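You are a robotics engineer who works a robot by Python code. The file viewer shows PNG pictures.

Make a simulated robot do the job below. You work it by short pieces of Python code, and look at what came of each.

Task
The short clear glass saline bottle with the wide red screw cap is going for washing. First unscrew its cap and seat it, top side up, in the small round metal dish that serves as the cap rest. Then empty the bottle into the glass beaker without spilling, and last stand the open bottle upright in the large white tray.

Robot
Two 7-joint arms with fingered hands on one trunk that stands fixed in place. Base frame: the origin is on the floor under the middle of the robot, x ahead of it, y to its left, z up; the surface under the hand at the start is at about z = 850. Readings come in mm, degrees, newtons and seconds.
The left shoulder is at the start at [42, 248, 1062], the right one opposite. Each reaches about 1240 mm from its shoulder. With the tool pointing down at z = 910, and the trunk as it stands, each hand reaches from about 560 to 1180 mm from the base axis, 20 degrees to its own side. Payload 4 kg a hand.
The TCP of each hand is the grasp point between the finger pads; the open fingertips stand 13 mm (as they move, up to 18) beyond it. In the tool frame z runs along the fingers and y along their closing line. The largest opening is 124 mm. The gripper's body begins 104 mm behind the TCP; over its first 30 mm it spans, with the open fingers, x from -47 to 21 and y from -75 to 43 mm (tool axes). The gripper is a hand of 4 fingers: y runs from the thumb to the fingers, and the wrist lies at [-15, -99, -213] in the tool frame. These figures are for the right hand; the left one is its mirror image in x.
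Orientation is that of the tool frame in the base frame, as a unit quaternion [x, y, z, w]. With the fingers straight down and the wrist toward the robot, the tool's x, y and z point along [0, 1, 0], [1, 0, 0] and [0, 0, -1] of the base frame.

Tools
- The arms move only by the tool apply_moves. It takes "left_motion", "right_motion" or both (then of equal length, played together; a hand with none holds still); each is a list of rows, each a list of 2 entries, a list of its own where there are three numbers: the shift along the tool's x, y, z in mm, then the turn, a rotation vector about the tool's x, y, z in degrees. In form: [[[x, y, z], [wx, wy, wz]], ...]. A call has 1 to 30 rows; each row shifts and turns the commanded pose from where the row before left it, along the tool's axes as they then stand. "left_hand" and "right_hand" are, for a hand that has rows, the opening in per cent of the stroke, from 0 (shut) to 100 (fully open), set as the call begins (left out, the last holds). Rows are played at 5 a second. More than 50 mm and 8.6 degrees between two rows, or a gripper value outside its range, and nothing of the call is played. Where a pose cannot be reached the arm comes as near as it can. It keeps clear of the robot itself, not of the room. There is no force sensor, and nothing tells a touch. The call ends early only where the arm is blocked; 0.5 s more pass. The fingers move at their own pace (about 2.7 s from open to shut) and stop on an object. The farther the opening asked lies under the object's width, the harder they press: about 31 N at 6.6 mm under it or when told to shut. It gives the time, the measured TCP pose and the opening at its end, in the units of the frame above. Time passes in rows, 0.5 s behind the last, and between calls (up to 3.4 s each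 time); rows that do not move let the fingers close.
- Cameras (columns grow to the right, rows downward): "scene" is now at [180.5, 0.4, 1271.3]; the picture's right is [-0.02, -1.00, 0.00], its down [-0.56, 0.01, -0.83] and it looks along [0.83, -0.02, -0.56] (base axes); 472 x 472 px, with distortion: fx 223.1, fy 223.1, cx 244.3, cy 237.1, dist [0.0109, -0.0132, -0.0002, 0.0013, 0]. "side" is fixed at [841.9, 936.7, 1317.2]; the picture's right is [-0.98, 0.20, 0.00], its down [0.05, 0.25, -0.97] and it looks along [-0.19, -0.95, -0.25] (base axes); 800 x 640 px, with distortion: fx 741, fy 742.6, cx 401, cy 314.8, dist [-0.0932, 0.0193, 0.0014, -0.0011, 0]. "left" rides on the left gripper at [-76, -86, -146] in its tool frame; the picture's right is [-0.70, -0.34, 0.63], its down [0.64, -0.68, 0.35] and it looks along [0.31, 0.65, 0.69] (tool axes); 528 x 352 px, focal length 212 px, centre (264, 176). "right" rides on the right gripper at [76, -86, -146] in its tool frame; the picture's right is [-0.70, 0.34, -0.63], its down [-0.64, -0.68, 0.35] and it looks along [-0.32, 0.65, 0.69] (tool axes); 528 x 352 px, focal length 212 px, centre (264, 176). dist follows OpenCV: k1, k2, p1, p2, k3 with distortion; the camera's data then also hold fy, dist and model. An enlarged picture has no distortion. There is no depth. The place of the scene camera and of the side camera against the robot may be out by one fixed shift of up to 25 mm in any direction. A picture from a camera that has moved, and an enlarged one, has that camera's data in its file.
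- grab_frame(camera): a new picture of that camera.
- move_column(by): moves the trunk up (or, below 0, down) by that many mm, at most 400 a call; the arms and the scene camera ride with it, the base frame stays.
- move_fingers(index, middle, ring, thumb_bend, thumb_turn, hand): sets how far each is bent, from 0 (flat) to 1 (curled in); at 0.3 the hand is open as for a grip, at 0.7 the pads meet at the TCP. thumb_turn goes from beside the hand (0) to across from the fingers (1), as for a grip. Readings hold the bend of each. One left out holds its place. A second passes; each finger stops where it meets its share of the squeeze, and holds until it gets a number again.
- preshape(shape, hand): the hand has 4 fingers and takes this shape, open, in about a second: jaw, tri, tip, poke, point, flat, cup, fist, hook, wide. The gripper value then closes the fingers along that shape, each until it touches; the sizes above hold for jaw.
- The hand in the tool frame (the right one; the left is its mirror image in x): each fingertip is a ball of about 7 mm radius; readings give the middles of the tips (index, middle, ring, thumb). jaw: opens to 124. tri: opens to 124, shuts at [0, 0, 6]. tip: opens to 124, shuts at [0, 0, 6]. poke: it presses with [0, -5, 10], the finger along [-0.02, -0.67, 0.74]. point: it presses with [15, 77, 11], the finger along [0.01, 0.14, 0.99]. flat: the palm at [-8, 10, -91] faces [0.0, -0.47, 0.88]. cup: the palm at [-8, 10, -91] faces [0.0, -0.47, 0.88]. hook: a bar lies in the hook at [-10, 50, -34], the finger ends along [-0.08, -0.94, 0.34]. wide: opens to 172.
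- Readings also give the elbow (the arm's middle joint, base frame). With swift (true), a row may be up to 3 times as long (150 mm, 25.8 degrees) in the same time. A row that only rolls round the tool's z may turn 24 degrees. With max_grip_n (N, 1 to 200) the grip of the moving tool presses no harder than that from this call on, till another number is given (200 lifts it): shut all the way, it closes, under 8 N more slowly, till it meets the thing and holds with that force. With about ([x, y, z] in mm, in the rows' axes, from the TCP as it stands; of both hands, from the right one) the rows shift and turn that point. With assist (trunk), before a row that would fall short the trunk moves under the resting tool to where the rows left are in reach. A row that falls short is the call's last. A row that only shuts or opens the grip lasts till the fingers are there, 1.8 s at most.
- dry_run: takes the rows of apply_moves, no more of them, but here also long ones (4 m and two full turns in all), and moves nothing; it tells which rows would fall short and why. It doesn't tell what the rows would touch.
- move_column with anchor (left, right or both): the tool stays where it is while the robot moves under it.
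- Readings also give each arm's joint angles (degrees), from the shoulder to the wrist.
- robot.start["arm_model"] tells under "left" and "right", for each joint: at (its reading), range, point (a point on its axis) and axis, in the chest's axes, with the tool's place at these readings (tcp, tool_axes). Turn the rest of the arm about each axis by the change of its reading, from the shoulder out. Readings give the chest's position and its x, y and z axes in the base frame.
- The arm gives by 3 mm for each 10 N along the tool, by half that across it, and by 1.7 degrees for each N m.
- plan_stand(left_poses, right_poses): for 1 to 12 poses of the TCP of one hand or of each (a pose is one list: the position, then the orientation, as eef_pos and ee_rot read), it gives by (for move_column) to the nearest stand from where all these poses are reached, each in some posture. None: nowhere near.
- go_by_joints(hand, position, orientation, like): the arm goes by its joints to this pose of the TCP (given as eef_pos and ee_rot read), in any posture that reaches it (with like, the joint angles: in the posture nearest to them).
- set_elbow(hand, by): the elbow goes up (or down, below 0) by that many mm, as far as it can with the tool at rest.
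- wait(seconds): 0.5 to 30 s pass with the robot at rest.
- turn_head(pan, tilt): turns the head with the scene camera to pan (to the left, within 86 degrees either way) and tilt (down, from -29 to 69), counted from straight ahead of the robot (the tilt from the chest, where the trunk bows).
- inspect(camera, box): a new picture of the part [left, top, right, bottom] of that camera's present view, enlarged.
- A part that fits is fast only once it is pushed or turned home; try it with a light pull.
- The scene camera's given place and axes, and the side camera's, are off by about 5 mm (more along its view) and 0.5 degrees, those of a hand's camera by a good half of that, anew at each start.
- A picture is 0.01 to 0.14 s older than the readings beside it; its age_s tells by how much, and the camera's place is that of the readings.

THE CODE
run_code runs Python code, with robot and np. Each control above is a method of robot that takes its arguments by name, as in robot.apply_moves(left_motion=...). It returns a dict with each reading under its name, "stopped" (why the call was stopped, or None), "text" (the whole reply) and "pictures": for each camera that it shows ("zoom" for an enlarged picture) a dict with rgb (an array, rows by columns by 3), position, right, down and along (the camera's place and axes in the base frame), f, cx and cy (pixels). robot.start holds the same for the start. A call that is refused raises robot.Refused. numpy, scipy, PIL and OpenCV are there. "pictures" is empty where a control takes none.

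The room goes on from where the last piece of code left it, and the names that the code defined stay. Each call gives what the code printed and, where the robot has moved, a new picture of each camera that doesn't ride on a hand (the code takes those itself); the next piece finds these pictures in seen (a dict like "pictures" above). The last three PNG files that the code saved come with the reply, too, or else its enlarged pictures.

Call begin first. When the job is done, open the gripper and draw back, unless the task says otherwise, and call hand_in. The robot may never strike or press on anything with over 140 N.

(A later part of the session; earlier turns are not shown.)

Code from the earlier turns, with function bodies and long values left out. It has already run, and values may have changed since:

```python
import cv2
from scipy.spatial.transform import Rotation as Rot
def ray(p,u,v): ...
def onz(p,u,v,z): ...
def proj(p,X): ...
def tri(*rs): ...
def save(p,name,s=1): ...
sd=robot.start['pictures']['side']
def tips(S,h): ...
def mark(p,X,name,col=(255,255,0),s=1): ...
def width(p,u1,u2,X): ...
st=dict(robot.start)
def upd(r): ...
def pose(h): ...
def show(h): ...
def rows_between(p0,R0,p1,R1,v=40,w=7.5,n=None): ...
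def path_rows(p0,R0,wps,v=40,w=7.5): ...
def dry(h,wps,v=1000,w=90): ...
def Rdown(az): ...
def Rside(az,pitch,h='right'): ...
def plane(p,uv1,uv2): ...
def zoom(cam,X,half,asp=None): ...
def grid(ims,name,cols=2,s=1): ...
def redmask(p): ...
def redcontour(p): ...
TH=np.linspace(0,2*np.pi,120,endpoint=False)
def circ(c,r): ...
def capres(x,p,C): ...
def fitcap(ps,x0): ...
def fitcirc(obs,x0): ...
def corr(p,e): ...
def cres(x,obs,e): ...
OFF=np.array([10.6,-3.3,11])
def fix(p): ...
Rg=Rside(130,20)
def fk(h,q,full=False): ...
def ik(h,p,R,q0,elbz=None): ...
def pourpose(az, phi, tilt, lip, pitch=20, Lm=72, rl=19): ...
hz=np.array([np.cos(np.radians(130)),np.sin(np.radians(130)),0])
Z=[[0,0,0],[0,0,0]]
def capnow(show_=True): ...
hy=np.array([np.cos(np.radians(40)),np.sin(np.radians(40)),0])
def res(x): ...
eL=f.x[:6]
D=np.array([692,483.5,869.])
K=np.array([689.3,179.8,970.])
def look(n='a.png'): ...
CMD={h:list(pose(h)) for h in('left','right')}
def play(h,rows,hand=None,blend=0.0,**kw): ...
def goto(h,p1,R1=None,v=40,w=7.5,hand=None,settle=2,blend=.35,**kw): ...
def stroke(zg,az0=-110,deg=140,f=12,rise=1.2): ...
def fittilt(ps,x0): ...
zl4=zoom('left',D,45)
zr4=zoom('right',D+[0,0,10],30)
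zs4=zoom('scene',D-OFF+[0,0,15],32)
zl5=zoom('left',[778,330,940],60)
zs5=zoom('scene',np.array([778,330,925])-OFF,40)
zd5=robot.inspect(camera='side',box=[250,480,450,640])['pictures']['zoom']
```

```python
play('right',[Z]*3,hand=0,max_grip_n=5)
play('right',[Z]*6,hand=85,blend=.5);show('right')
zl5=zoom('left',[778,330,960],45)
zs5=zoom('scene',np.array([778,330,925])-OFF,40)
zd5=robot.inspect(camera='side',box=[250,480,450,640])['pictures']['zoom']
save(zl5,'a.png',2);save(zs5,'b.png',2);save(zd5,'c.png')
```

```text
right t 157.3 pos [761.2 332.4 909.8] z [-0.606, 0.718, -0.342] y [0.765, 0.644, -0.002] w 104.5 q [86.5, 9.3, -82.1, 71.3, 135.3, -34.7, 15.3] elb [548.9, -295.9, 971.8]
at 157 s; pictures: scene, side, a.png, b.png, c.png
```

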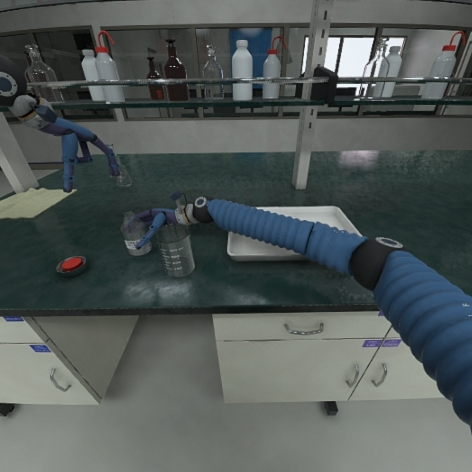

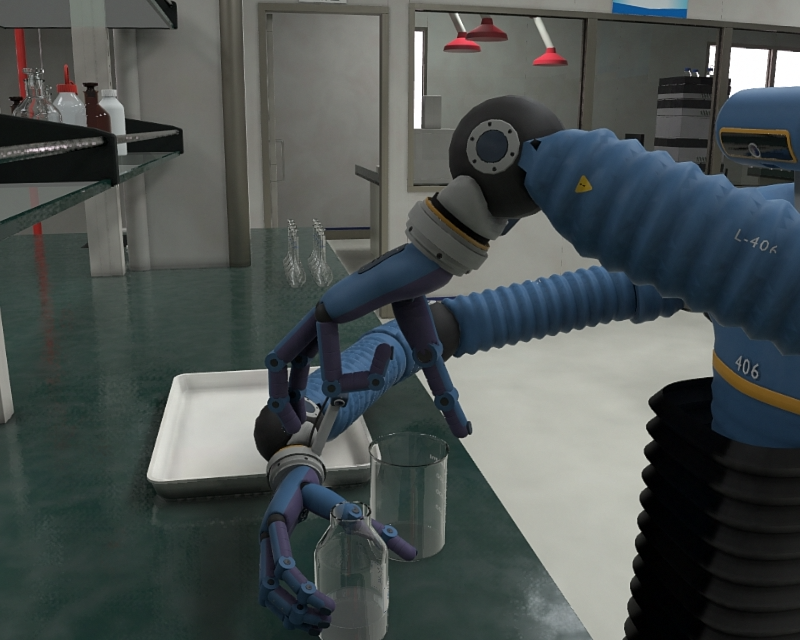

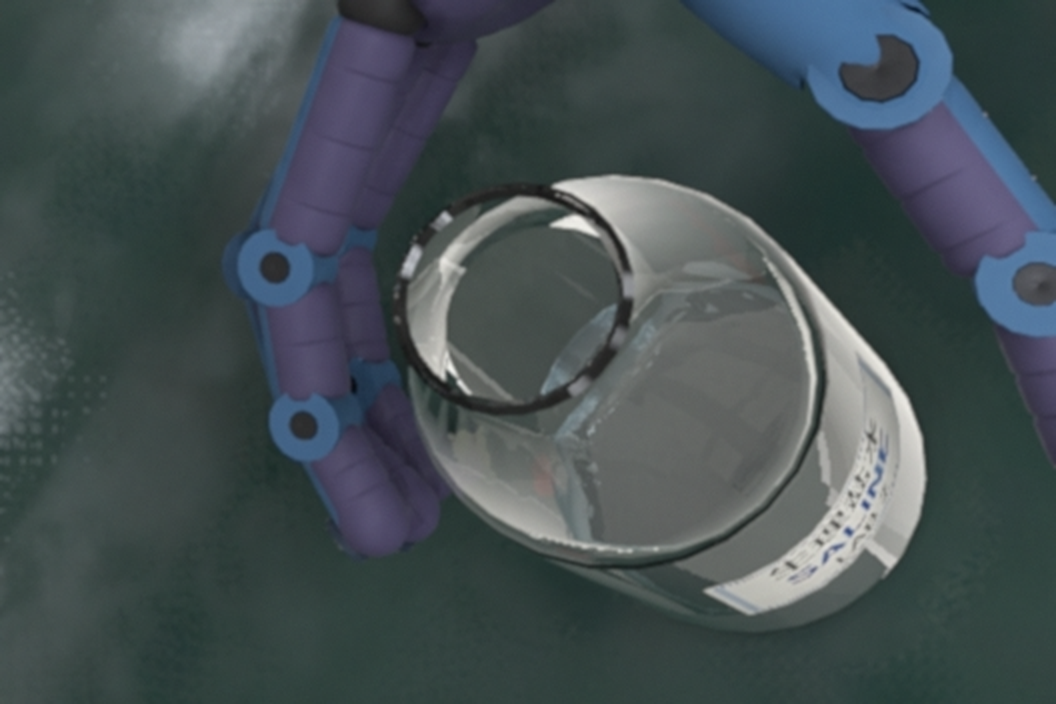

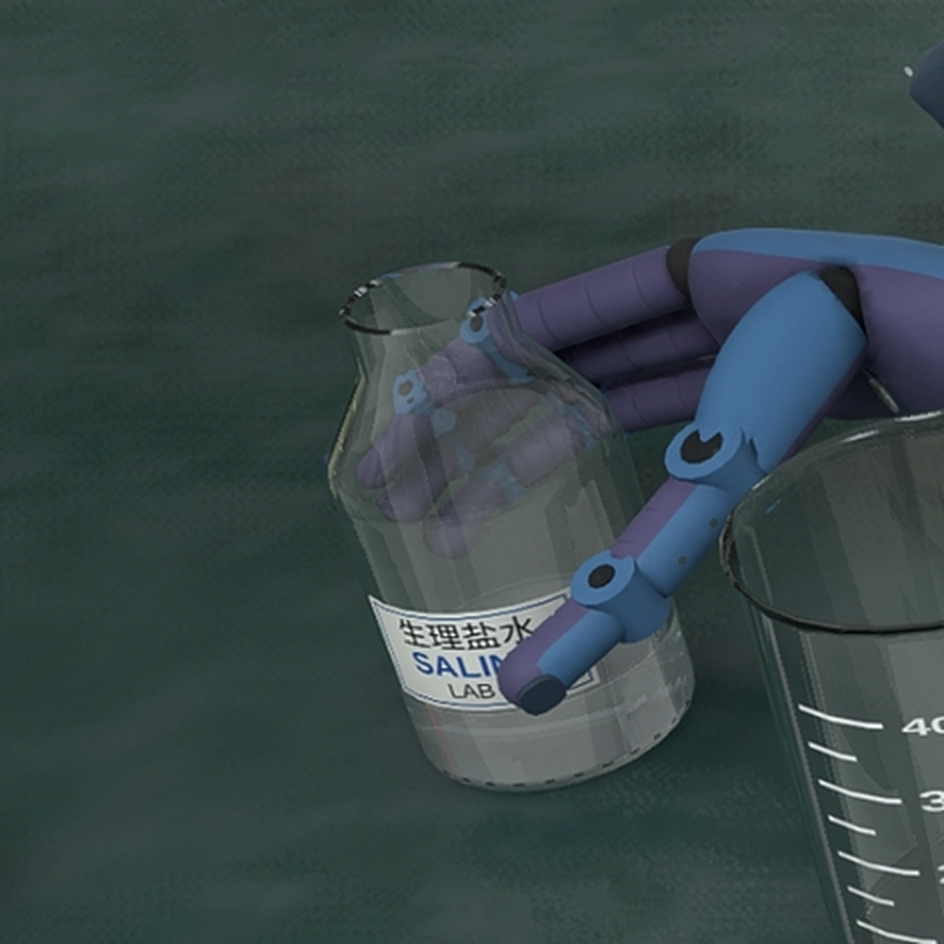

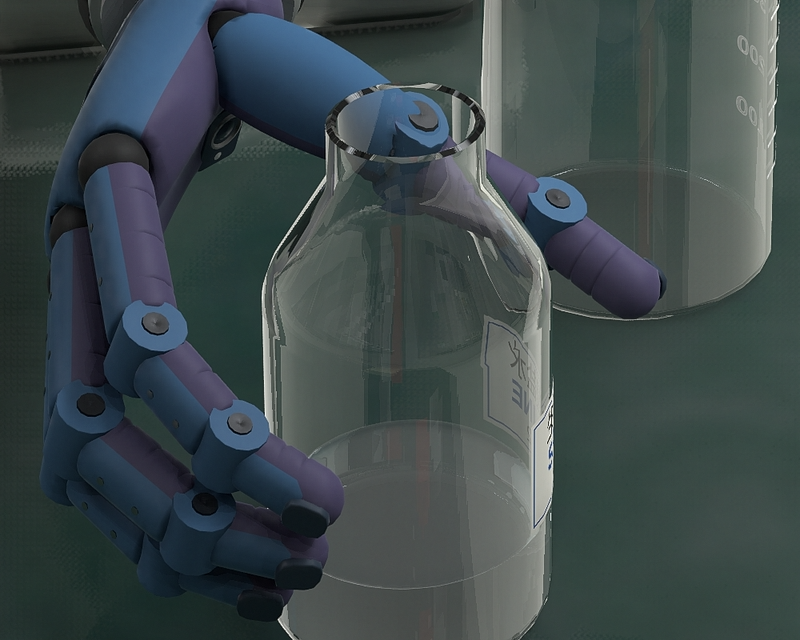

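```python
ob=[(corr(zl5,eL),[(u/2,v/2) for u,v in [(393,310),(425,225),(520,183),(600,208),(635,290),(600,372),(505,414),(425,385)]]),
    (fix(zd5),[(325,125),(405,84),(485,118),(405,163),(345,97),(465,95),(350,152),(462,149)]),(fix(zs5),[(u/2,v/2) for u,v in [(340,312),(430,263),(508,282),(420,332)]])]
M,sd_=fitcirc(ob,[775,328,982,19]);print(M,sd_)
Rg2=Rot.from_rotvec(-hz*np.radians(10))*Rg
print(Rg2.apply([0,-40,0]),Rg2.apply([-15,-99,-213]),Rg2.apply([76,-86,-146]))
pg2=np.array([M[0],M[1],908.])+12*hz-8*hy
goto('right',pg2,Rg2,v=3,w=2.5,hand=85)
print(tips(st,'right'))
play('right',[Z]*12,hand=0,max_grip_n=5);show('right');print(st['right_fingertips'],st['right_bend'])
play('right',[Z]*6,hand=0,max_grip_n=200);show('right');print(st['right_fingertips'],st['right_bend'])
zl6=zoom('left',[778,330,950],55)
zs6=zoom('scene',np.array([778,330,925])-OFF,40)
zd6=robot.inspect(camera='side',box=[250,480,450,640])['pictures']['zoom']
mm=np.vstack([circ(M[:3],M[3])[::8],circ([M[0],M[1],855],35)[::6]])
mark(corr(zl6,eL),mm,'a.png',s=2);mark(fix(zs6),mm,'b.png',s=2);mark(fix(zd6),mm,'c.png')
```

```text
[775.4 324.7 982.3  19. ] 1.6558706575249544
[-30.2 -25.3  -6.9] [  49.5 -226.5   40.7] [  -9.5 -153.2  104.6]
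right t 158.8 pos [764.7 327.9 909.2] z [-0.558, 0.757, -0.34] y [0.753, 0.634, 0.176] w 104.5 q [81.0, 9.6, -75.7, 72.5, 134.1, -33.0, 4.4] elb [536.2, -301.5, 925.4]
[[802.9 369.9 925. ]
 [810.  368.9 909.7]
 [819.1 362.3 896.9]
 [716.9 292.4 897.8]]
right t 162.6 pos [765.  327.7 909.6] z [-0.557, 0.758, -0.339] y [0.754, 0.633, 0.177] w 80.3 q [81.0, 9.6, -75.6, 72.5, 134.1, -33.0, 4.3] elb [536.2, -301.5, 925.4]
[[8.1, 43.5, 5.0], [-9.1, 44.2, 4.8], [-26.3, 42.8, 0.5], [0.5, -47.9, 5.0]] [0.46, 0.46, 0.48, 0.43, 0.99]
right t 163.9 pos [764.6 328.  909.5] z [-0.555, 0.759, -0.341] y [0.755, 0.632, 0.177] w 80.1 q [81.1, 9.7, -75.7, 72.6, 134.0, -32.9, 4.3] elb [536.2, -301.5, 925.4]
[[8.2, 43.0, 4.6], [-9.1, 43.8, 5.2], [-26.0, 42.4, -0.8], [-0.2, -42.9, 6.3]] [0.47, 0.46, 0.48, 0.44, 1.0]
at 164 s; pictures: scene, side, a.png, b.png, c.png
```

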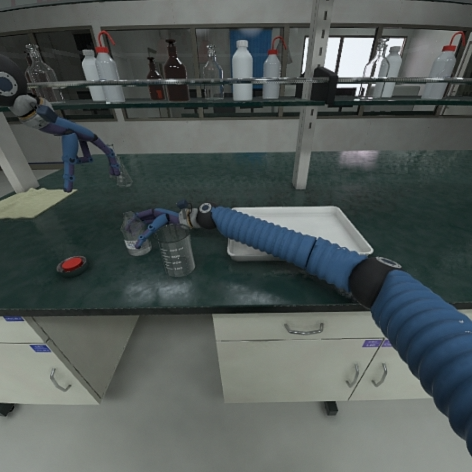

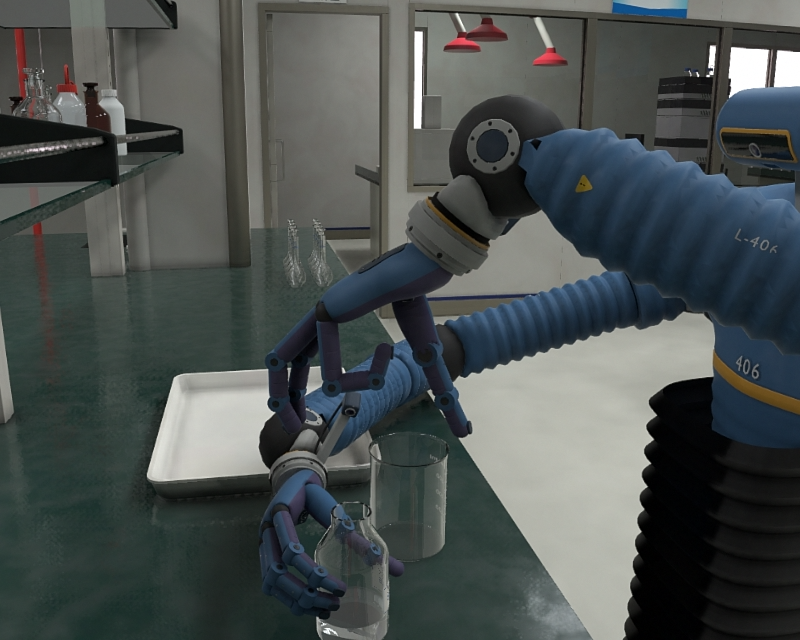

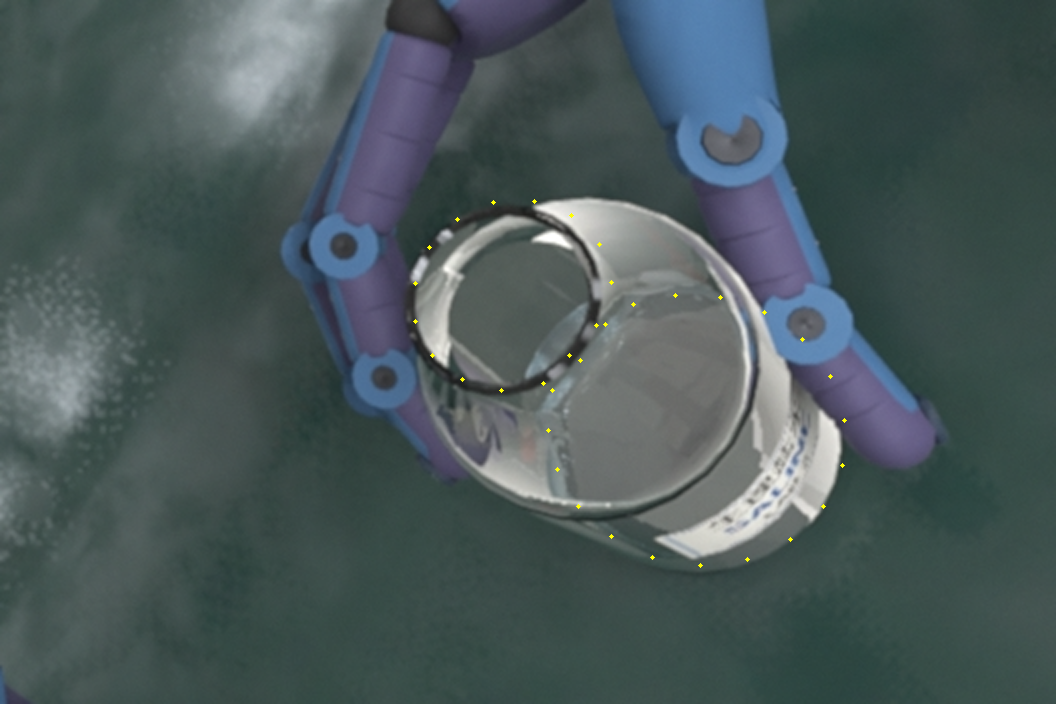

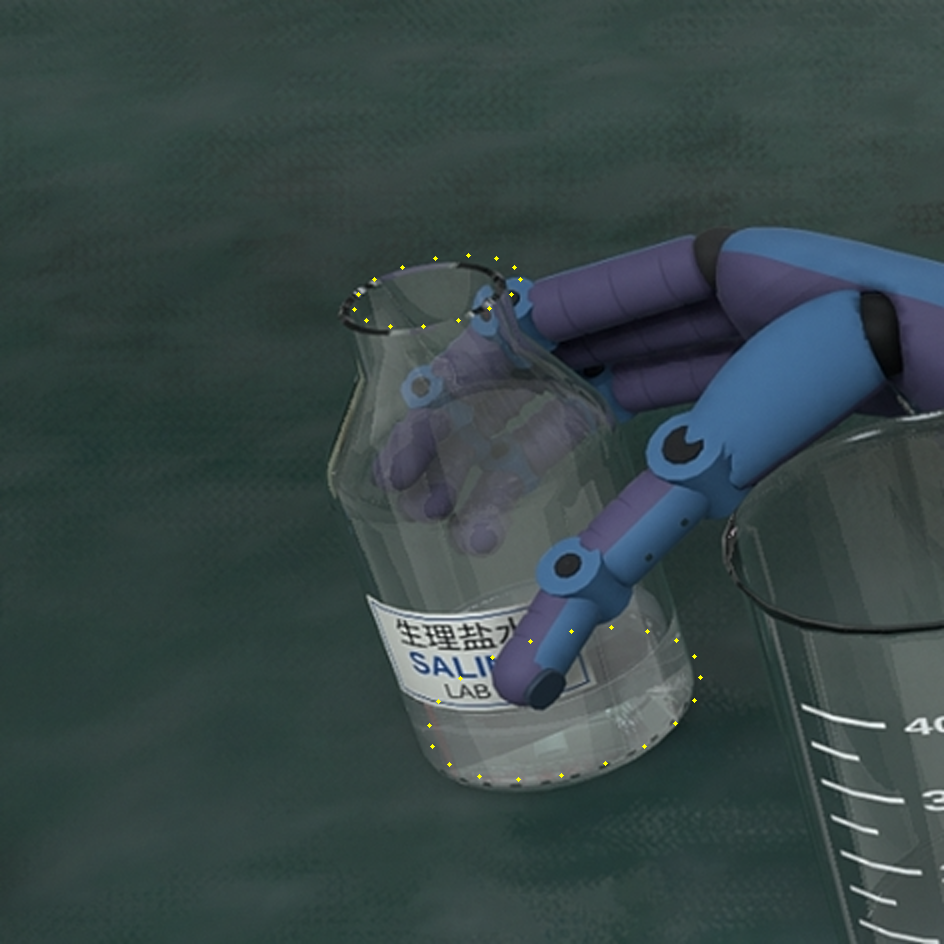

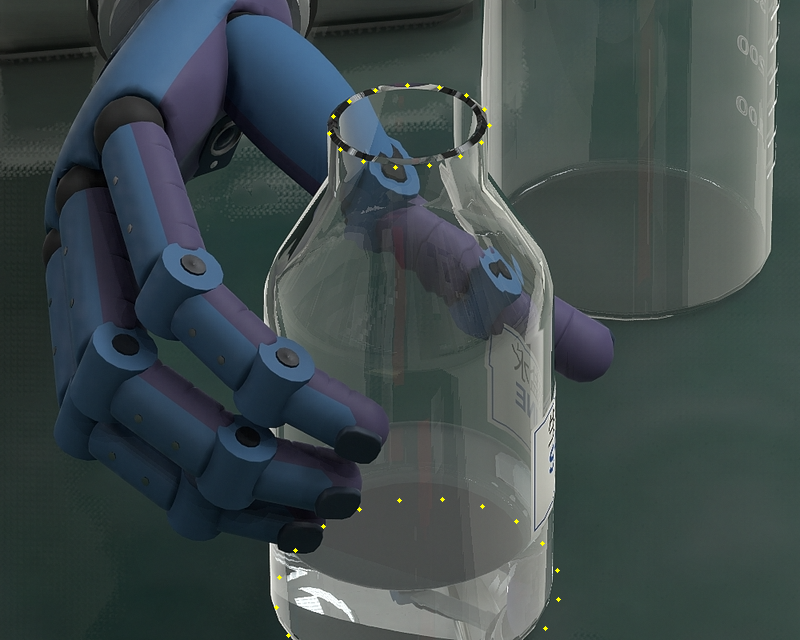

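```python
M=np.array([775.2,326.,982.5])
p0,R0=CMD['right'];print(p0,pose('right')[0])
pG,RG=p0.copy(),R0
mouth_t=RG.inv().apply(M-pG);axis_t=RG.inv().apply([0,0,1]);print(mouth_t,axis_t)
goto('left',[620,480,1130],Rdown(-55),v=35)
g0=robot.inspect(camera='right',box=[130,120,340,300])['pictures']['zoom']
goto('right',pG+[0,0,20],RG,v=5)
upd(robot.set_elbow(hand='right',by=90));show('right')
upd(robot.wait(seconds=2))
g1=robot.inspect(camera='right',box=[130,120,340,300])['pictures']['zoom']
grid([g0,g1],'a.png',s=1.3)
# liquid onset
zz=np.arange(0,128,1.);rr=np.interp(zz,[0,14,42,128],[17,17,33,33])
gx,gy,gz=np.meshgrid(np.arange(-33,34,1.),np.arange(-33,34,1.),zz,indexing='ij');ins=np.hypot(gx,gy)<rr[None,None,:]
for t in (50,60,65,70,75,80,85,90,100,110,120):
    a_=np.radians(t);h=-gz*np.cos(a_)-(gx-17)*np.sin(a_);print(t,round((ins&(h<0)).sum()/1000),end='; ')
```

```text
[762.6 328.5 908.4] [764.6 328.  909.5]
[ 63.8  20.8 -33.9] [ 0.9  0.2 -0.3]
STOPPED stopped in row 5 (right hand): the arm was blocked; the commanded pose is now the measured one
.0]
right_elbow: [545.1, -305.2, 936.3]
left joints allow a turn about the tool's z of: [140.0, -180.0]
trunk travel left (down, up): [-226.0, 251.0]
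chest position: [7.8, 4.1, 1066.6]
chest axes: [[0.9876, -0.0004, -0.1568], [-0.0002, 1.0, -0.0038], [0.1568, 0.0038, 0.9876]]
head pan, tilt: [-0.9, 25.3]
stopped in row 5 (right hand): the arm was blocked; the commanded pose is now the measured one
left t 166.1 pos [ 689.   431.5 1110.2] z [0.004, -0.0, -1.0] y [0.792, -0.611, 0.004] w 119.5 q [111.5, 70.2, -74.8, 103.3, 101.9, -78.0, -1.6] elb [245.2, 724.6, 1120.1]
right t 167.4 pos [764.6 326.3 933.5] z [-0.558, 0.755, -0.344] y [0.75, 0.636, 0.18] w 79.7 q [85.2, 10.4, -78.1, 73.7, 137.4, -31.7, 4.9] elb [545.1, -304.4, 953.9]
right t 168.6 pos [764.7 326.2 933.5] z [-0.556, 0.757, -0.343] y [0.752, 0.634, 0.18] w 79.7 q [94.0, 11.2, -91.9, 73.7, 163.6, -27.0, -11.6] elb [559.0, -312.3, 1019.7]
50 328; 60 298; 65 274; 70 238; 75 193; 80 147; 85 102; 90 64; 100 7; 110 0; 120 0;
at 171 s; pictures: scene, side, a.png
```

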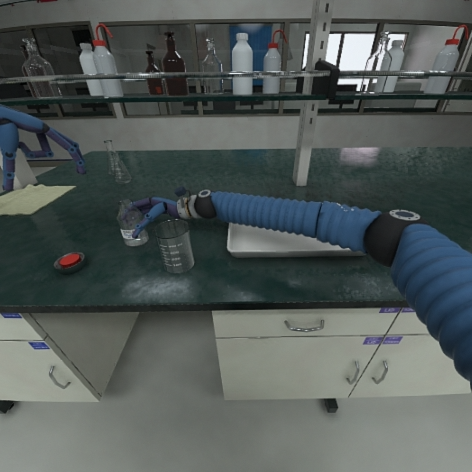

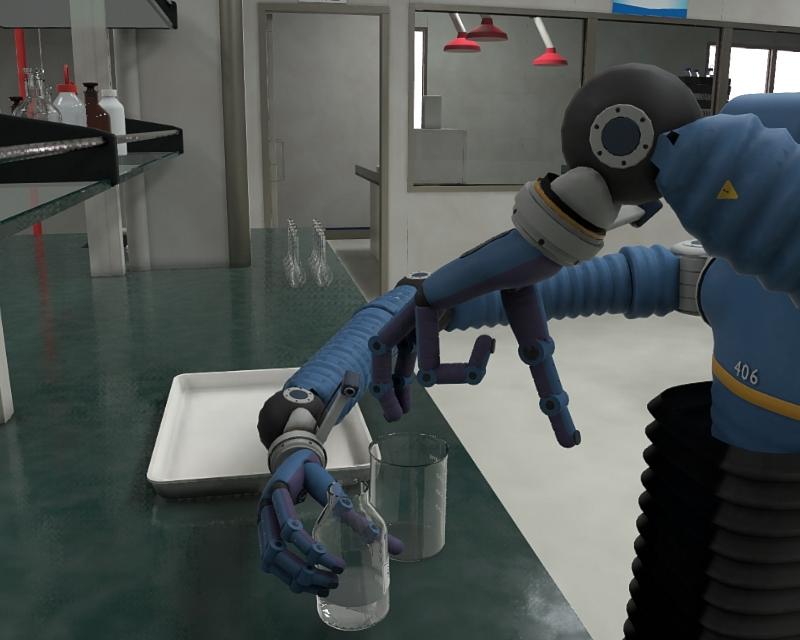

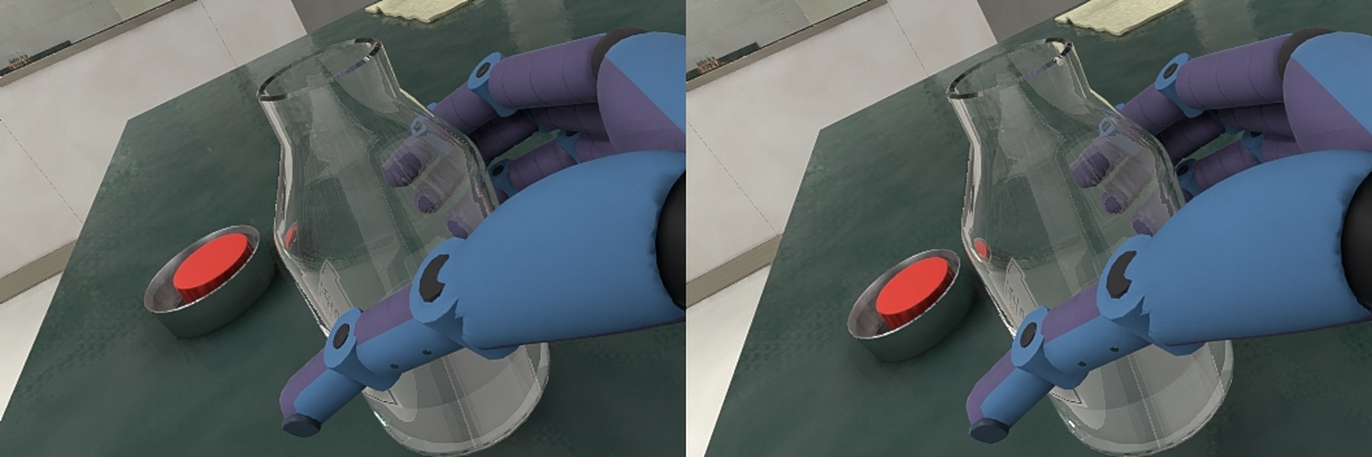

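```python
CMD={h:list(pose(h)) for h in('left','right')}
pG=np.array([764.4,328,909.4]);mouth_t=RG.inv().apply(M-pG)
goto('right',pG+[0,0,70],RG,v=10)
goto('left',[600,500,1140],Rdown(-55),v=30)
goto('right',pG+[0,0,150],RG,v=15)
sdn=robot.grab_frame(camera='side')['pictures']['side']
grid([sd['rgb'][350:580,130:470],sdn['rgb'][350:580,130:470],cv2.absdiff(sd['rgb'],sdn['rgb'])[350:580,130:470]*3],'a.png',s=1.8)
def bottle_pts(p,R):
    m=p+R.apply(mouth_t);ax=R.apply(axis_t);u=np.cross(ax,[.3,.9,.1]);u/=np.linalg.norm(u);v=np.cross(ax,u)
    return np.vstack([m-d*ax+r*(np.outer(np.cos(TH[::6]),u)+np.outer(np.sin(TH[::6]),v)) for r,d in[(19,0),(35,44),(35,127)]])
zd7=robot.inspect(camera='side',box=[230,320,470,512])['pictures']['zoom']
mark(fix(zd7),bottle_pts(*pose('right')),'b.png')
L7=robot.grab_frame(camera='left')['pictures']['left']
mark(corr(L7,eL),np.vstack([bottle_pts(*pose('right')),circ(K,46)[::6]]),'c.png',s=2)
```

```text
right t 172.5 pos [764.5 327.2 978.2] z [-0.558, 0.758, -0.338] y [0.755, 0.633, 0.174] w 80.1 q [94.6, 11.3, -87.9, 74.4, 155.3, -28.0, -2.4] elb [558.3, -314.3, 1027.9]
left t 173.9 pos [ 600.5  502.7 1140.3] z [0.003, -0.003, -1.0] y [0.572, -0.82, 0.004] w 119.5 q [110.7, 78.4, -68.8, 103.5, 116.5, -87.0, -22.5] elb [173.8, 748.8, 1105.3]
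right t 175.8 pos [ 764.8  326.9 1059.8] z [-0.558, 0.758, -0.338] y [0.755, 0.633, 0.174] w 80.1 q [94.1, 10.7, -78.1, 74.3, 138.7, -32.7, 13.5] elb [554.6, -308.7, 1032.6]
at 176 s; pictures: scene, side, a.png, b.png, c.png
```

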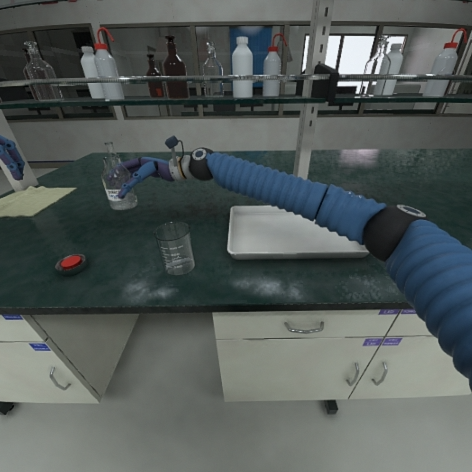

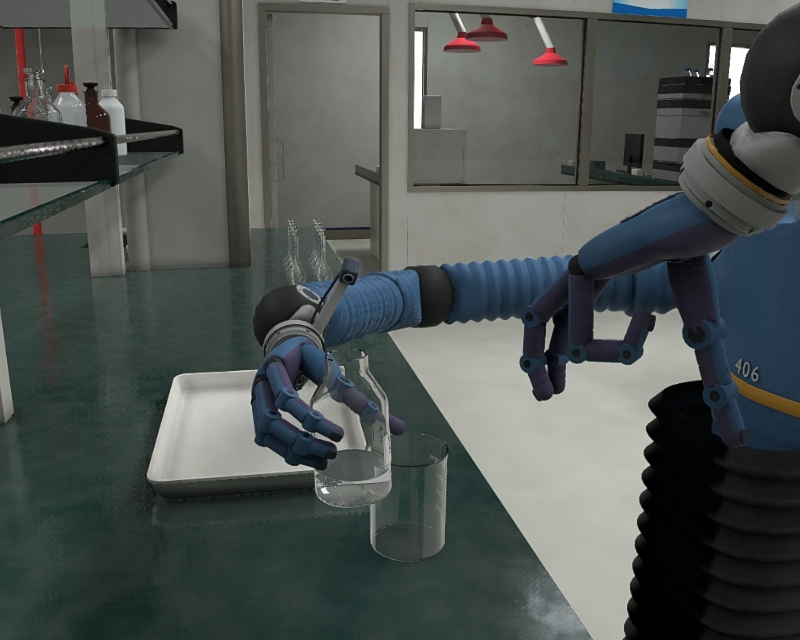

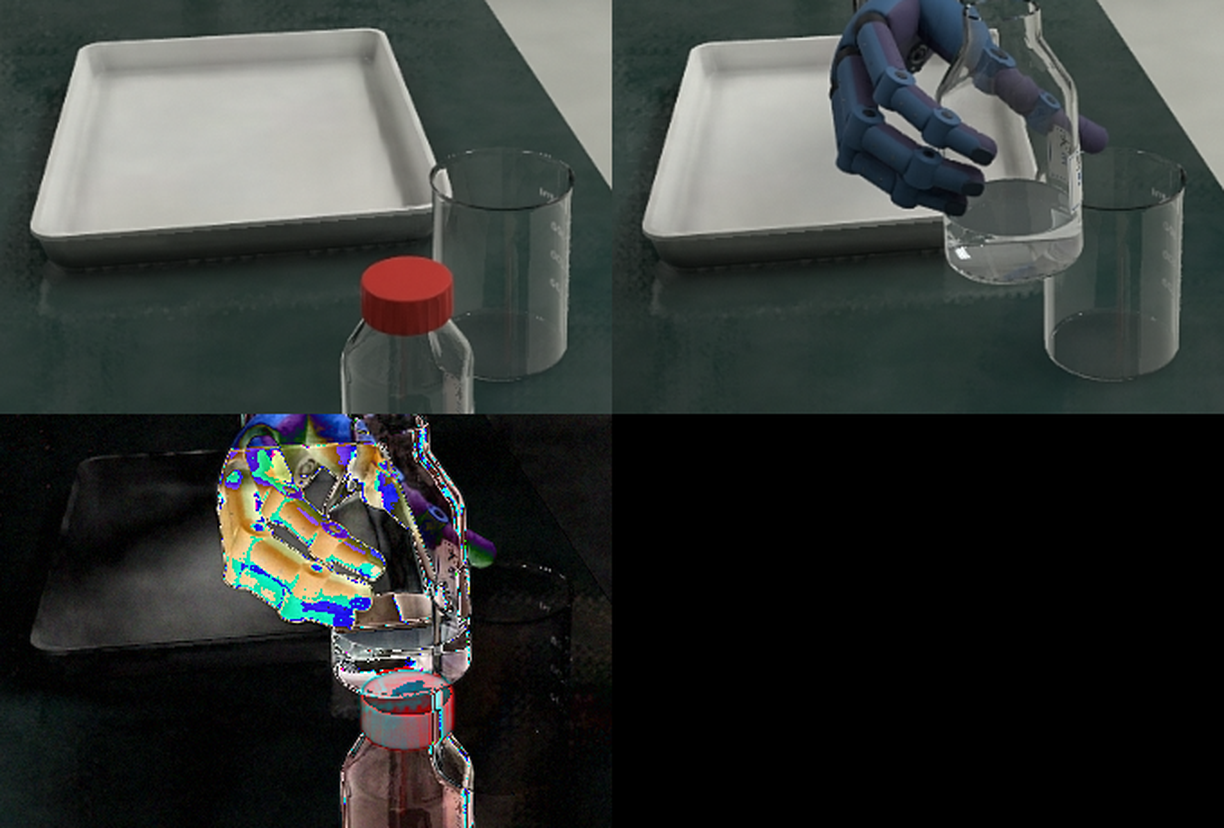

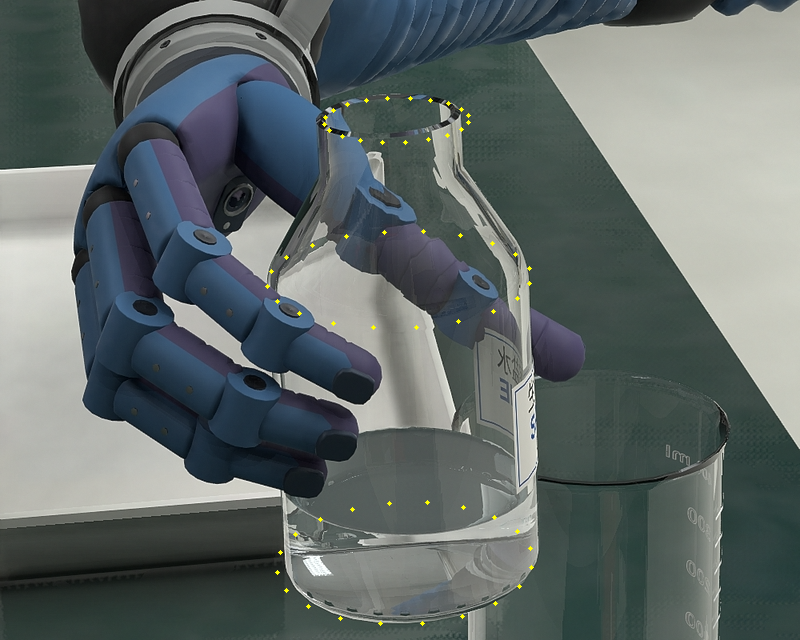

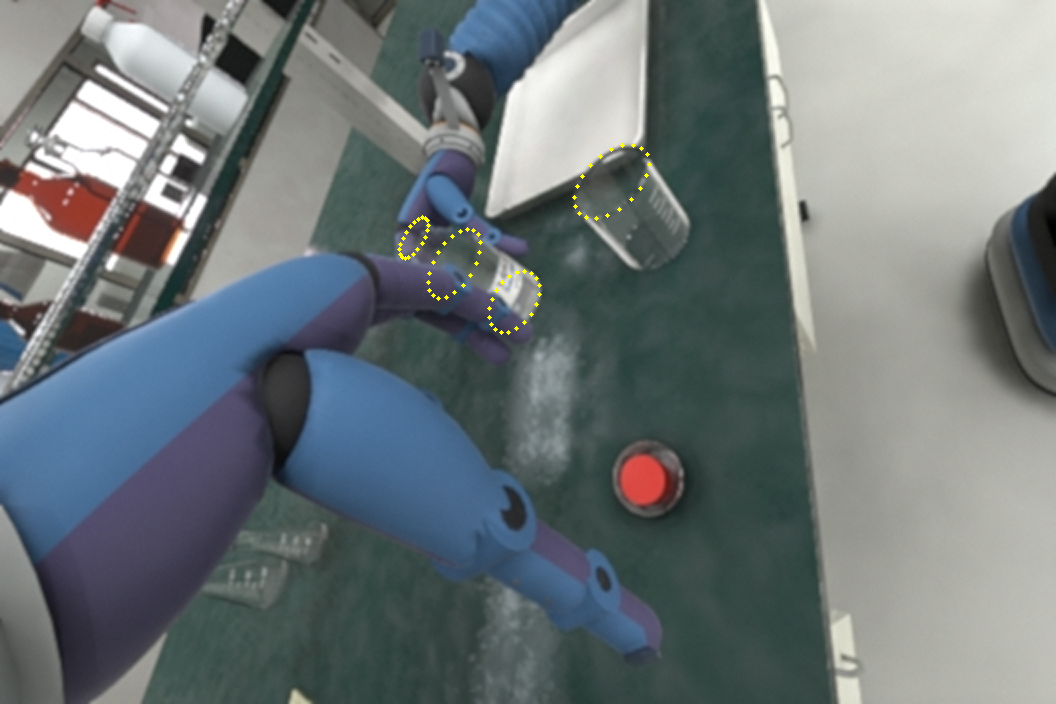

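```python
psi=-38;daz=152
dv=np.array([np.cos(np.radians(daz)),np.sin(np.radians(daz)),0])
Rup=Rot.from_euler('z',psi,degrees=True)*RG
lip_t=mouth_t+Rup.inv().apply(dv*18)
def pp(t,s,h):
    R=Rot.from_rotvec(np.cross([0,0,1],dv)*np.radians(t))*Rup
    L=np.array([K[0],K[1],K[2]+h])+dv*s
    return L-R.apply(lip_t),R
u_=np.cross(axis_t,[0,1,0]);u_/=np.linalg.norm(u_);v_=np.cross(axis_t,u_)
bp=np.vstack([mouth_t-d*axis_t+np.interp(d,[0,14,42,132],[19,19,35,35])*(np.outer(np.cos(TH[::2]),u_)+np.outer(np.sin(TH[::2]),v_)) for d in np.arange(0,133,3)])
hp=np.array([[0,-48,6],[0,-40,-15],[0,-42,-45],[0,-45,-100],[76,-86,-146],[-15,-99,-213],[-10,-55,-150],[8,44,5],[8,62,-35]]);hr=np.array([10,11,13,24,32,50,45,9,11])
def bdist(P):
    r=np.hypot(P[:,0]-K[0],P[:,1]-K[1]);return np.hypot(np.where(P[:,2]<K[2],np.abs(r-46),r-46),np.maximum(P[:,2]-K[2],0))
TT=[0,20,40,55,70,80,90,100,110,120,130,140]
SS=[-70,-52,-36,-25,-16,-14,-14,-13,-12,-12,-12,-12]
HH=[165,130,95,68,43,30,22,17,14,12,12,12]
q=np.array(st['right_joint angles'])
for t,s,h in zip(TT,SS,HH):
    p,R=pp(t,s,h);q,e,pts=ik('right',p,R,q,1040)
    print(t,p,'bottle',round(bdist(p+R.apply(bp)).min()),'hand',np.round(bdist(p+R.apply(hp))-hr).astype(int).tolist(),'lowest',round(((p+R.apply(hp))[:,2]-hr).min()),q,round(e,1))
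dry('right',[pp(*x) for x in zip(TT,SS,HH)])
```

```text
0 [ 759.7  146.7 1061.9] bottle 34 hand [72, 80, 93, 121, 191, 188, 137, 117, 145] lowest 1042 [ 94.1  34.2 -80.5 108.3  36.3 -28.  122.5] 0.0
20 [ 765.5  143.6 1033.9] bottle 33 hand [29, 45, 64, 98, 148, 172, 120, 103, 134] lowest 999 [ 94.4  34.5 -84.  109.3  18.7 -27.4 119.4] 0.0
40 [ 769.6  141.5 1014. ] bottle 36 hand [10, 27, 46, 81, 110, 159, 105, 90, 120] lowest 968 [ 94.7  34.4 -87.2 110.2   1.6 -27.8 115.9] 0.0
55 [ 770.   141.3 1002.4] bottle 27 hand [18, 24, 38, 69, 86, 150, 95, 78, 106] lowest 951 [ 94.9  34.3 -89.5 111.  -10.5 -28.7 112.4] 0.0
70 [768.2 142.2 995.2] bottle 13 hand [28, 28, 35, 60, 73, 144, 85, 67, 92] lowest 941 [ 95.1  34.1 -91.6 111.8 -21.2 -29.7 107.5] 0.0
80 [768.2 142.2 994.9] bottle 9 hand [35, 32, 36, 57, 69, 141, 82, 63, 86] lowest 940 [ 95.1  33.9 -92.5 112.  -27.3 -29.8 103.2] 0.0
90 [768.  142.3 999.7] bottle 9 hand [43, 36, 39, 57, 68, 140, 80, 62, 84] lowest 932 [ 95.2  33.9 -92.8 112.2 -32.3 -29.5  97.7] 0.0
100 [ 765.   143.9 1007.3] bottle 11 hand [46, 39, 41, 56, 68, 140, 79, 63, 85] lowest 922 [ 95.2  33.8 -92.8 112.7 -36.3 -29.   91.4] 0.0
110 [ 760.   146.6 1016.2] bottle 14 hand [48, 41, 42, 56, 67, 139, 79, 65, 88] lowest 915 [ 95.2  33.6 -92.6 113.2 -39.7 -28.2  84.5] 0.0
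120 [ 754.2  149.7 1025.2] bottle 18 hand [52, 45, 45, 57, 67, 139, 78, 68, 90] lowest 910 [ 95.2  33.5 -92.4 113.7 -42.7 -27.1  77.3] 0.0
130 [ 746.8  153.6 1034.9] bottle 24 hand [56, 50, 49, 58, 67, 139, 78, 73, 92] lowest 908 [ 95.1  33.4 -92.1 114.3 -45.1 -25.7  69.5] 0.0
140 [ 738.   158.3 1043. ] bottle 29 hand [62, 55, 54, 59, 68, 139, 78, 75, 85] lowest 908 [ 95.1  33.2 -91.9 114.9 -47.1 -24.2  61.4] 0.0
every row is in reach
right fingertips at the last pose, as now bent (base frame): [[721.0, 198.0, 1054.0], [725.0, 193.0, 1070.0], [725.0, 183.0, 1084.0], [762.0, 127.0, 1025.0]]
at 176 s; pictures: scene, side
```

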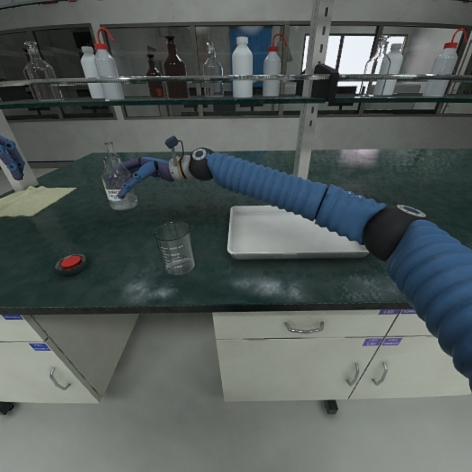

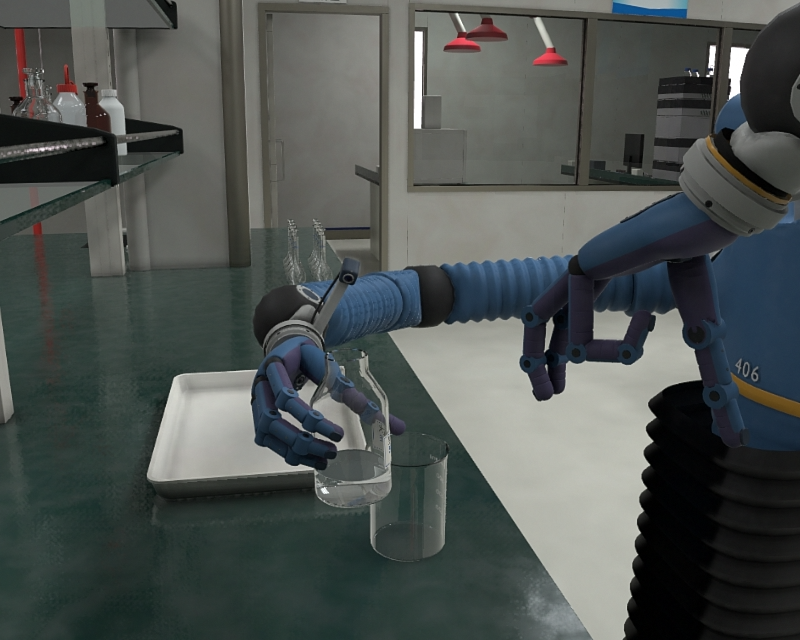

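```python
HH=[170,138,106,75,47,33,25,19,15,13,12,12]
def PP(t): return pp(t,np.interp(t,TT,SS),np.interp(t,TT,HH))
def tilt(t0,t1,step,settle=2):
    n=int(np.ceil(abs(t1-t0)/step));p0,R0=CMD['right']
    rows=path_rows(p0,R0,[PP(t) for t in np.linspace(t0,t1,n+1)[1:]],v=45,w=8.4)
    r=play('right',rows+[Z]*settle,blend=.3 if settle else 0);show('right');return r
goto('right',*PP(0),v=12,w=3)
goto('left',[660,440,1090],Rdown(-55),v=25)
tilt(0,65,3.3)
def pourlook(tag=''):
    zd=robot.inspect(camera='side',box=[270,350,520,575])['pictures']['zoom']
    zs=zoom('scene',K-OFF+[0,0,-10],42)
    zl=zoom('left',K+[0,0,-5],60)
    return zd,zs,zl
zd8,zs8,zl8=pourlook()
mm=np.vstack([bottle_pts(*pose('right'))[:20],circ(K,46)[::6],[K]])
mark(fix(zd8),mm,'a.png');mark(fix(zs8),mm,'b.png',s=1.6);mark(corr(zl8,eL),mm,'c.png',s=2)
```

```text
right t 179.6 pos [ 759.1  147.8 1067.3] z [0.026, 0.942, -0.336] y [0.983, 0.038, 0.181] w 80.2 q [134.7, 24.6, -130.4, 109.0, 151.4, 24.3, 39.8] elb [445.5, -436.9, 1333.4]
left t 181.2 pos [ 658.5  441.4 1088.4] z [0.003, -0.001, -1.0] y [0.572, -0.82, 0.003] w 119.5 q [107.3, 72.8, -72.1, 103.5, 112.2, -79.8, -20.2] elb [224.0, 735.2, 1102.9]
right t 185.9 pos [ 768.8  141.2 1002.6] z [0.508, 0.688, -0.519] y [0.412, 0.335, 0.847] w 80.1 q [130.2, 22.8, -131.8, 112.6, 143.7, 46.3, -20.7] elb [470.2, -425.0, 1296.2]
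at 186 s; pictures: scene, side, a.png, b.png, c.png
```

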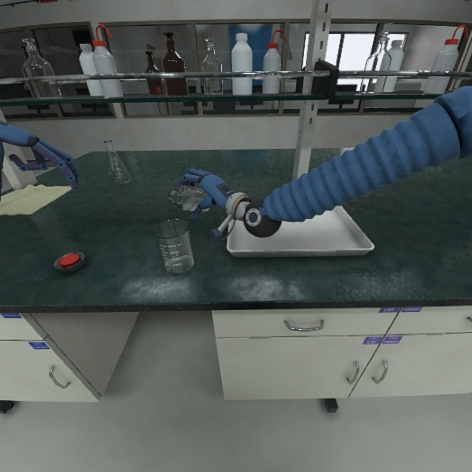

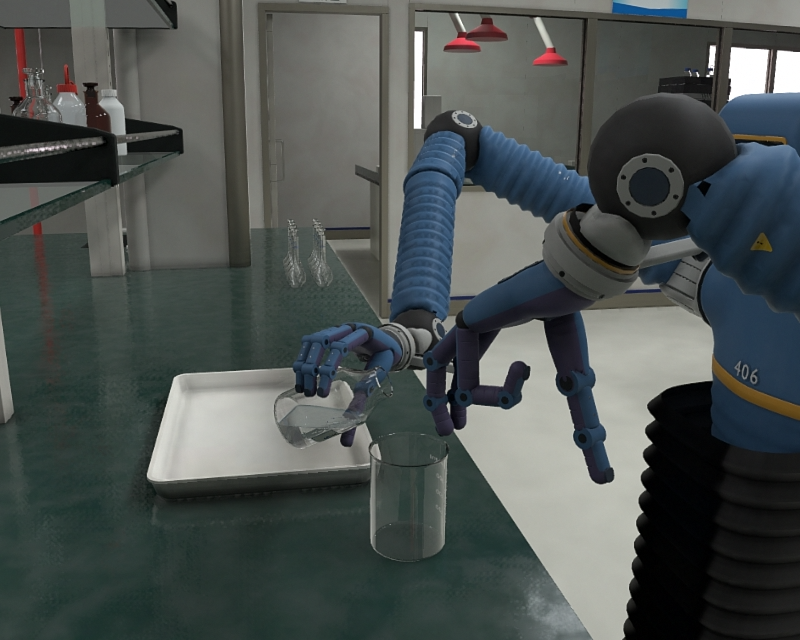

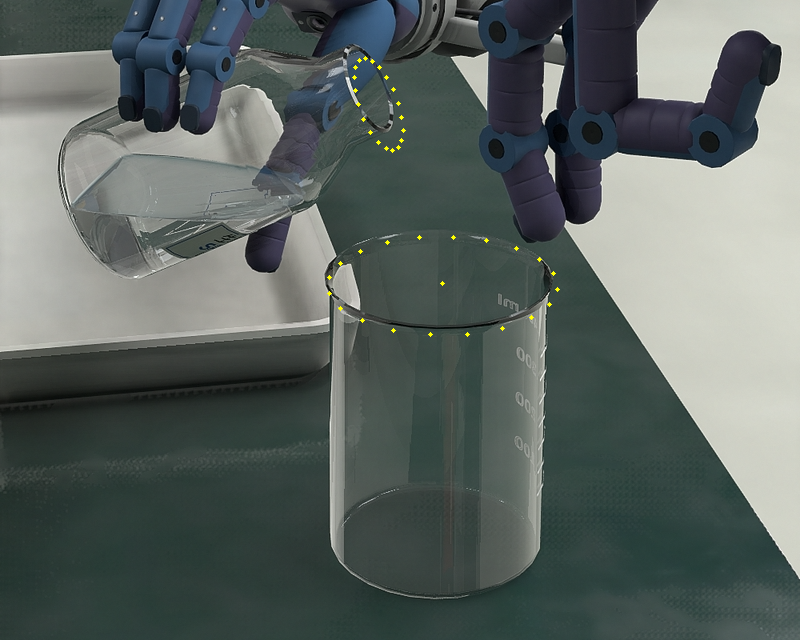

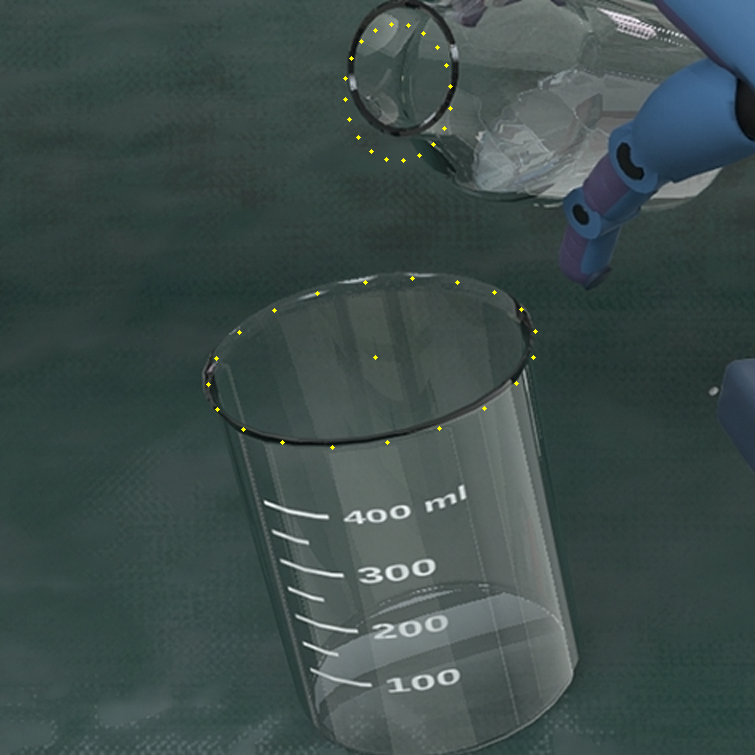

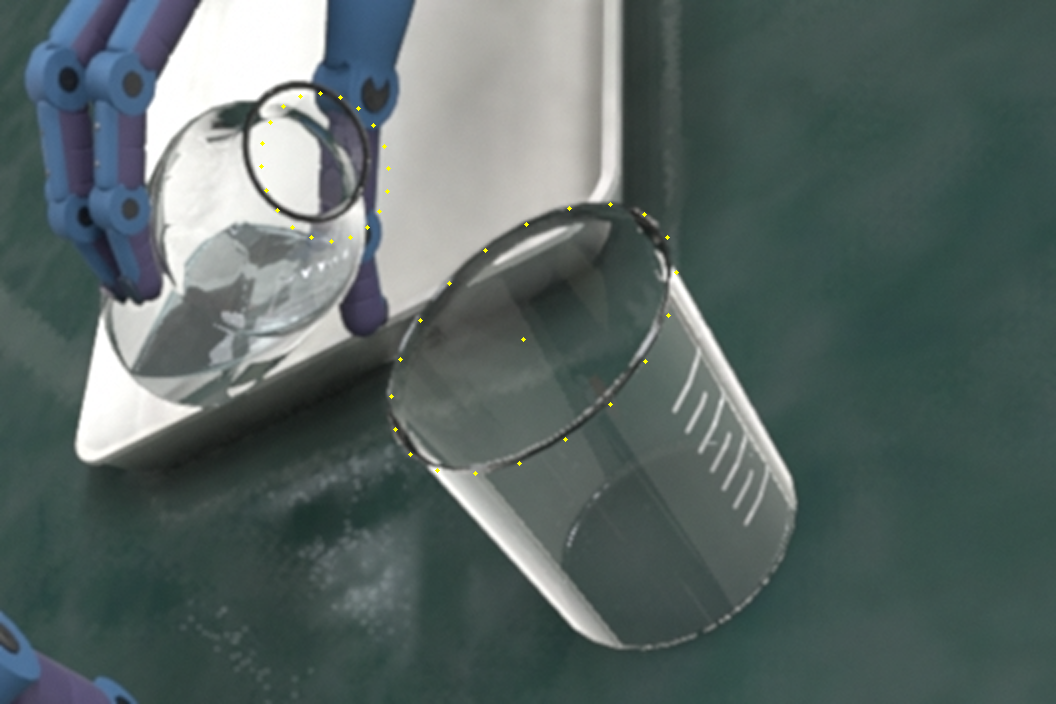

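```python
mc,er=tri(ray(fix(zd8),369,88),ray(fix(zs8),403/1.6,66/1.6),ray(corr(zl8,eL),306/2,151/2))
kc,er2=tri(ray(fix(zd8),440,279),ray(fix(zs8),369/1.6,359/1.6),ray(corr(zl8,eL),523/2,338/2))
p,R=pose('right');print('mouth',mc,er,'model',p+R.apply(mouth_t),'beaker',kc,er2)
# bottom centre from the side view
print('bottom model px',proj(fix(zd8),p+R.apply(mouth_t-132*axis_t)))
mouth_t=R.inv().apply(mc-(kc-K)*.5-p);lip_t=mouth_t+Rup.inv().apply(dv*18)
bp=np.vstack([mouth_t-d*axis_t+np.interp(d,[0,14,42,132],[19,19,35,35])*(np.outer(np.cos(TH[::2]),u_)+np.outer(np.sin(TH[::2]),v_)) for d in np.arange(0,133,3)])
print(mouth_t)
for t in (65,70,80,90,100,110,140):
    p,R=PP(t);print(t,p,round(bdist(p+R.apply(bp)).min()),np.round(bdist(p+R.apply(hp))-hr).astype(int).tolist())
dry('right',[PP(t) for t in range(70,146,5)])
q=np.array(st['right_joint angles'])
for t in range(70,146,15):
    q,e,pts=ik('right',*PP(t),q,1290);print(t,q,round(e,1))
```

```text
mouth [ 715.6  164.4 1049.2] [np.float64(0.31671796914470846), np.float64(0.42291846483588336), np.float64(0.6289071649079044)] model [ 712.4  166.5 1043.2] beaker [689.  180.5 970.7] [np.float64(1.6805781125657693), np.float64(1.3581989021785337), np.float64(0.3686331015353198)]
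bottom model px [[107.5 203.3]]
[ 60.1  24.9 -35.3]
65 [766.  144.1 996.7] 23 [21, 23, 32, 60, 76, 144, 86, 68, 95]
70 [765.4 144.4 993.2] 17 [24, 24, 31, 57, 72, 142, 83, 64, 89]
80 [766.4 143.9 991.4] 11 [33, 30, 33, 54, 69, 140, 79, 59, 82]
90 [767.2 143.5 995.9] 12 [41, 35, 37, 54, 68, 139, 78, 59, 80]
100 [ 765.3  144.5 1002.3] 13 [46, 38, 39, 54, 67, 138, 77, 59, 80]
110 [ 761.4  146.6 1010.4] 15 [49, 40, 40, 53, 67, 138, 76, 60, 82]
140 [ 742.2  156.8 1037.6] 29 [61, 53, 51, 56, 68, 137, 75, 70, 81]
every row is in reach
right fingertips at the last pose, as now bent (base frame): [[721.0, 199.0, 1049.0], [723.0, 195.0, 1066.0], [722.0, 186.0, 1080.0], [763.0, 127.0, 1028.0]]
70 [ 129.1   21.6 -132.5  112.1  142.1   48.2  -24.9] 0.0
85 [ 129.    20.7 -133.5  112.3  137.8   51.5  -36.3] 0.0
100 [ 128.9   20.5 -133.6  112.7  133.8   53.2  -48.6] 0.0
115 [ 128.9   20.6 -133.   113.3  130.    53.7  -61.4] 0.0
130 [ 128.9   20.8 -132.3  113.9  126.3   53.1  -74.4] 0.0
145 [ 128.9   21.  -131.5  114.7  123.    51.6  -87.5] 0.0
at 186 s; pictures: scene, side
```

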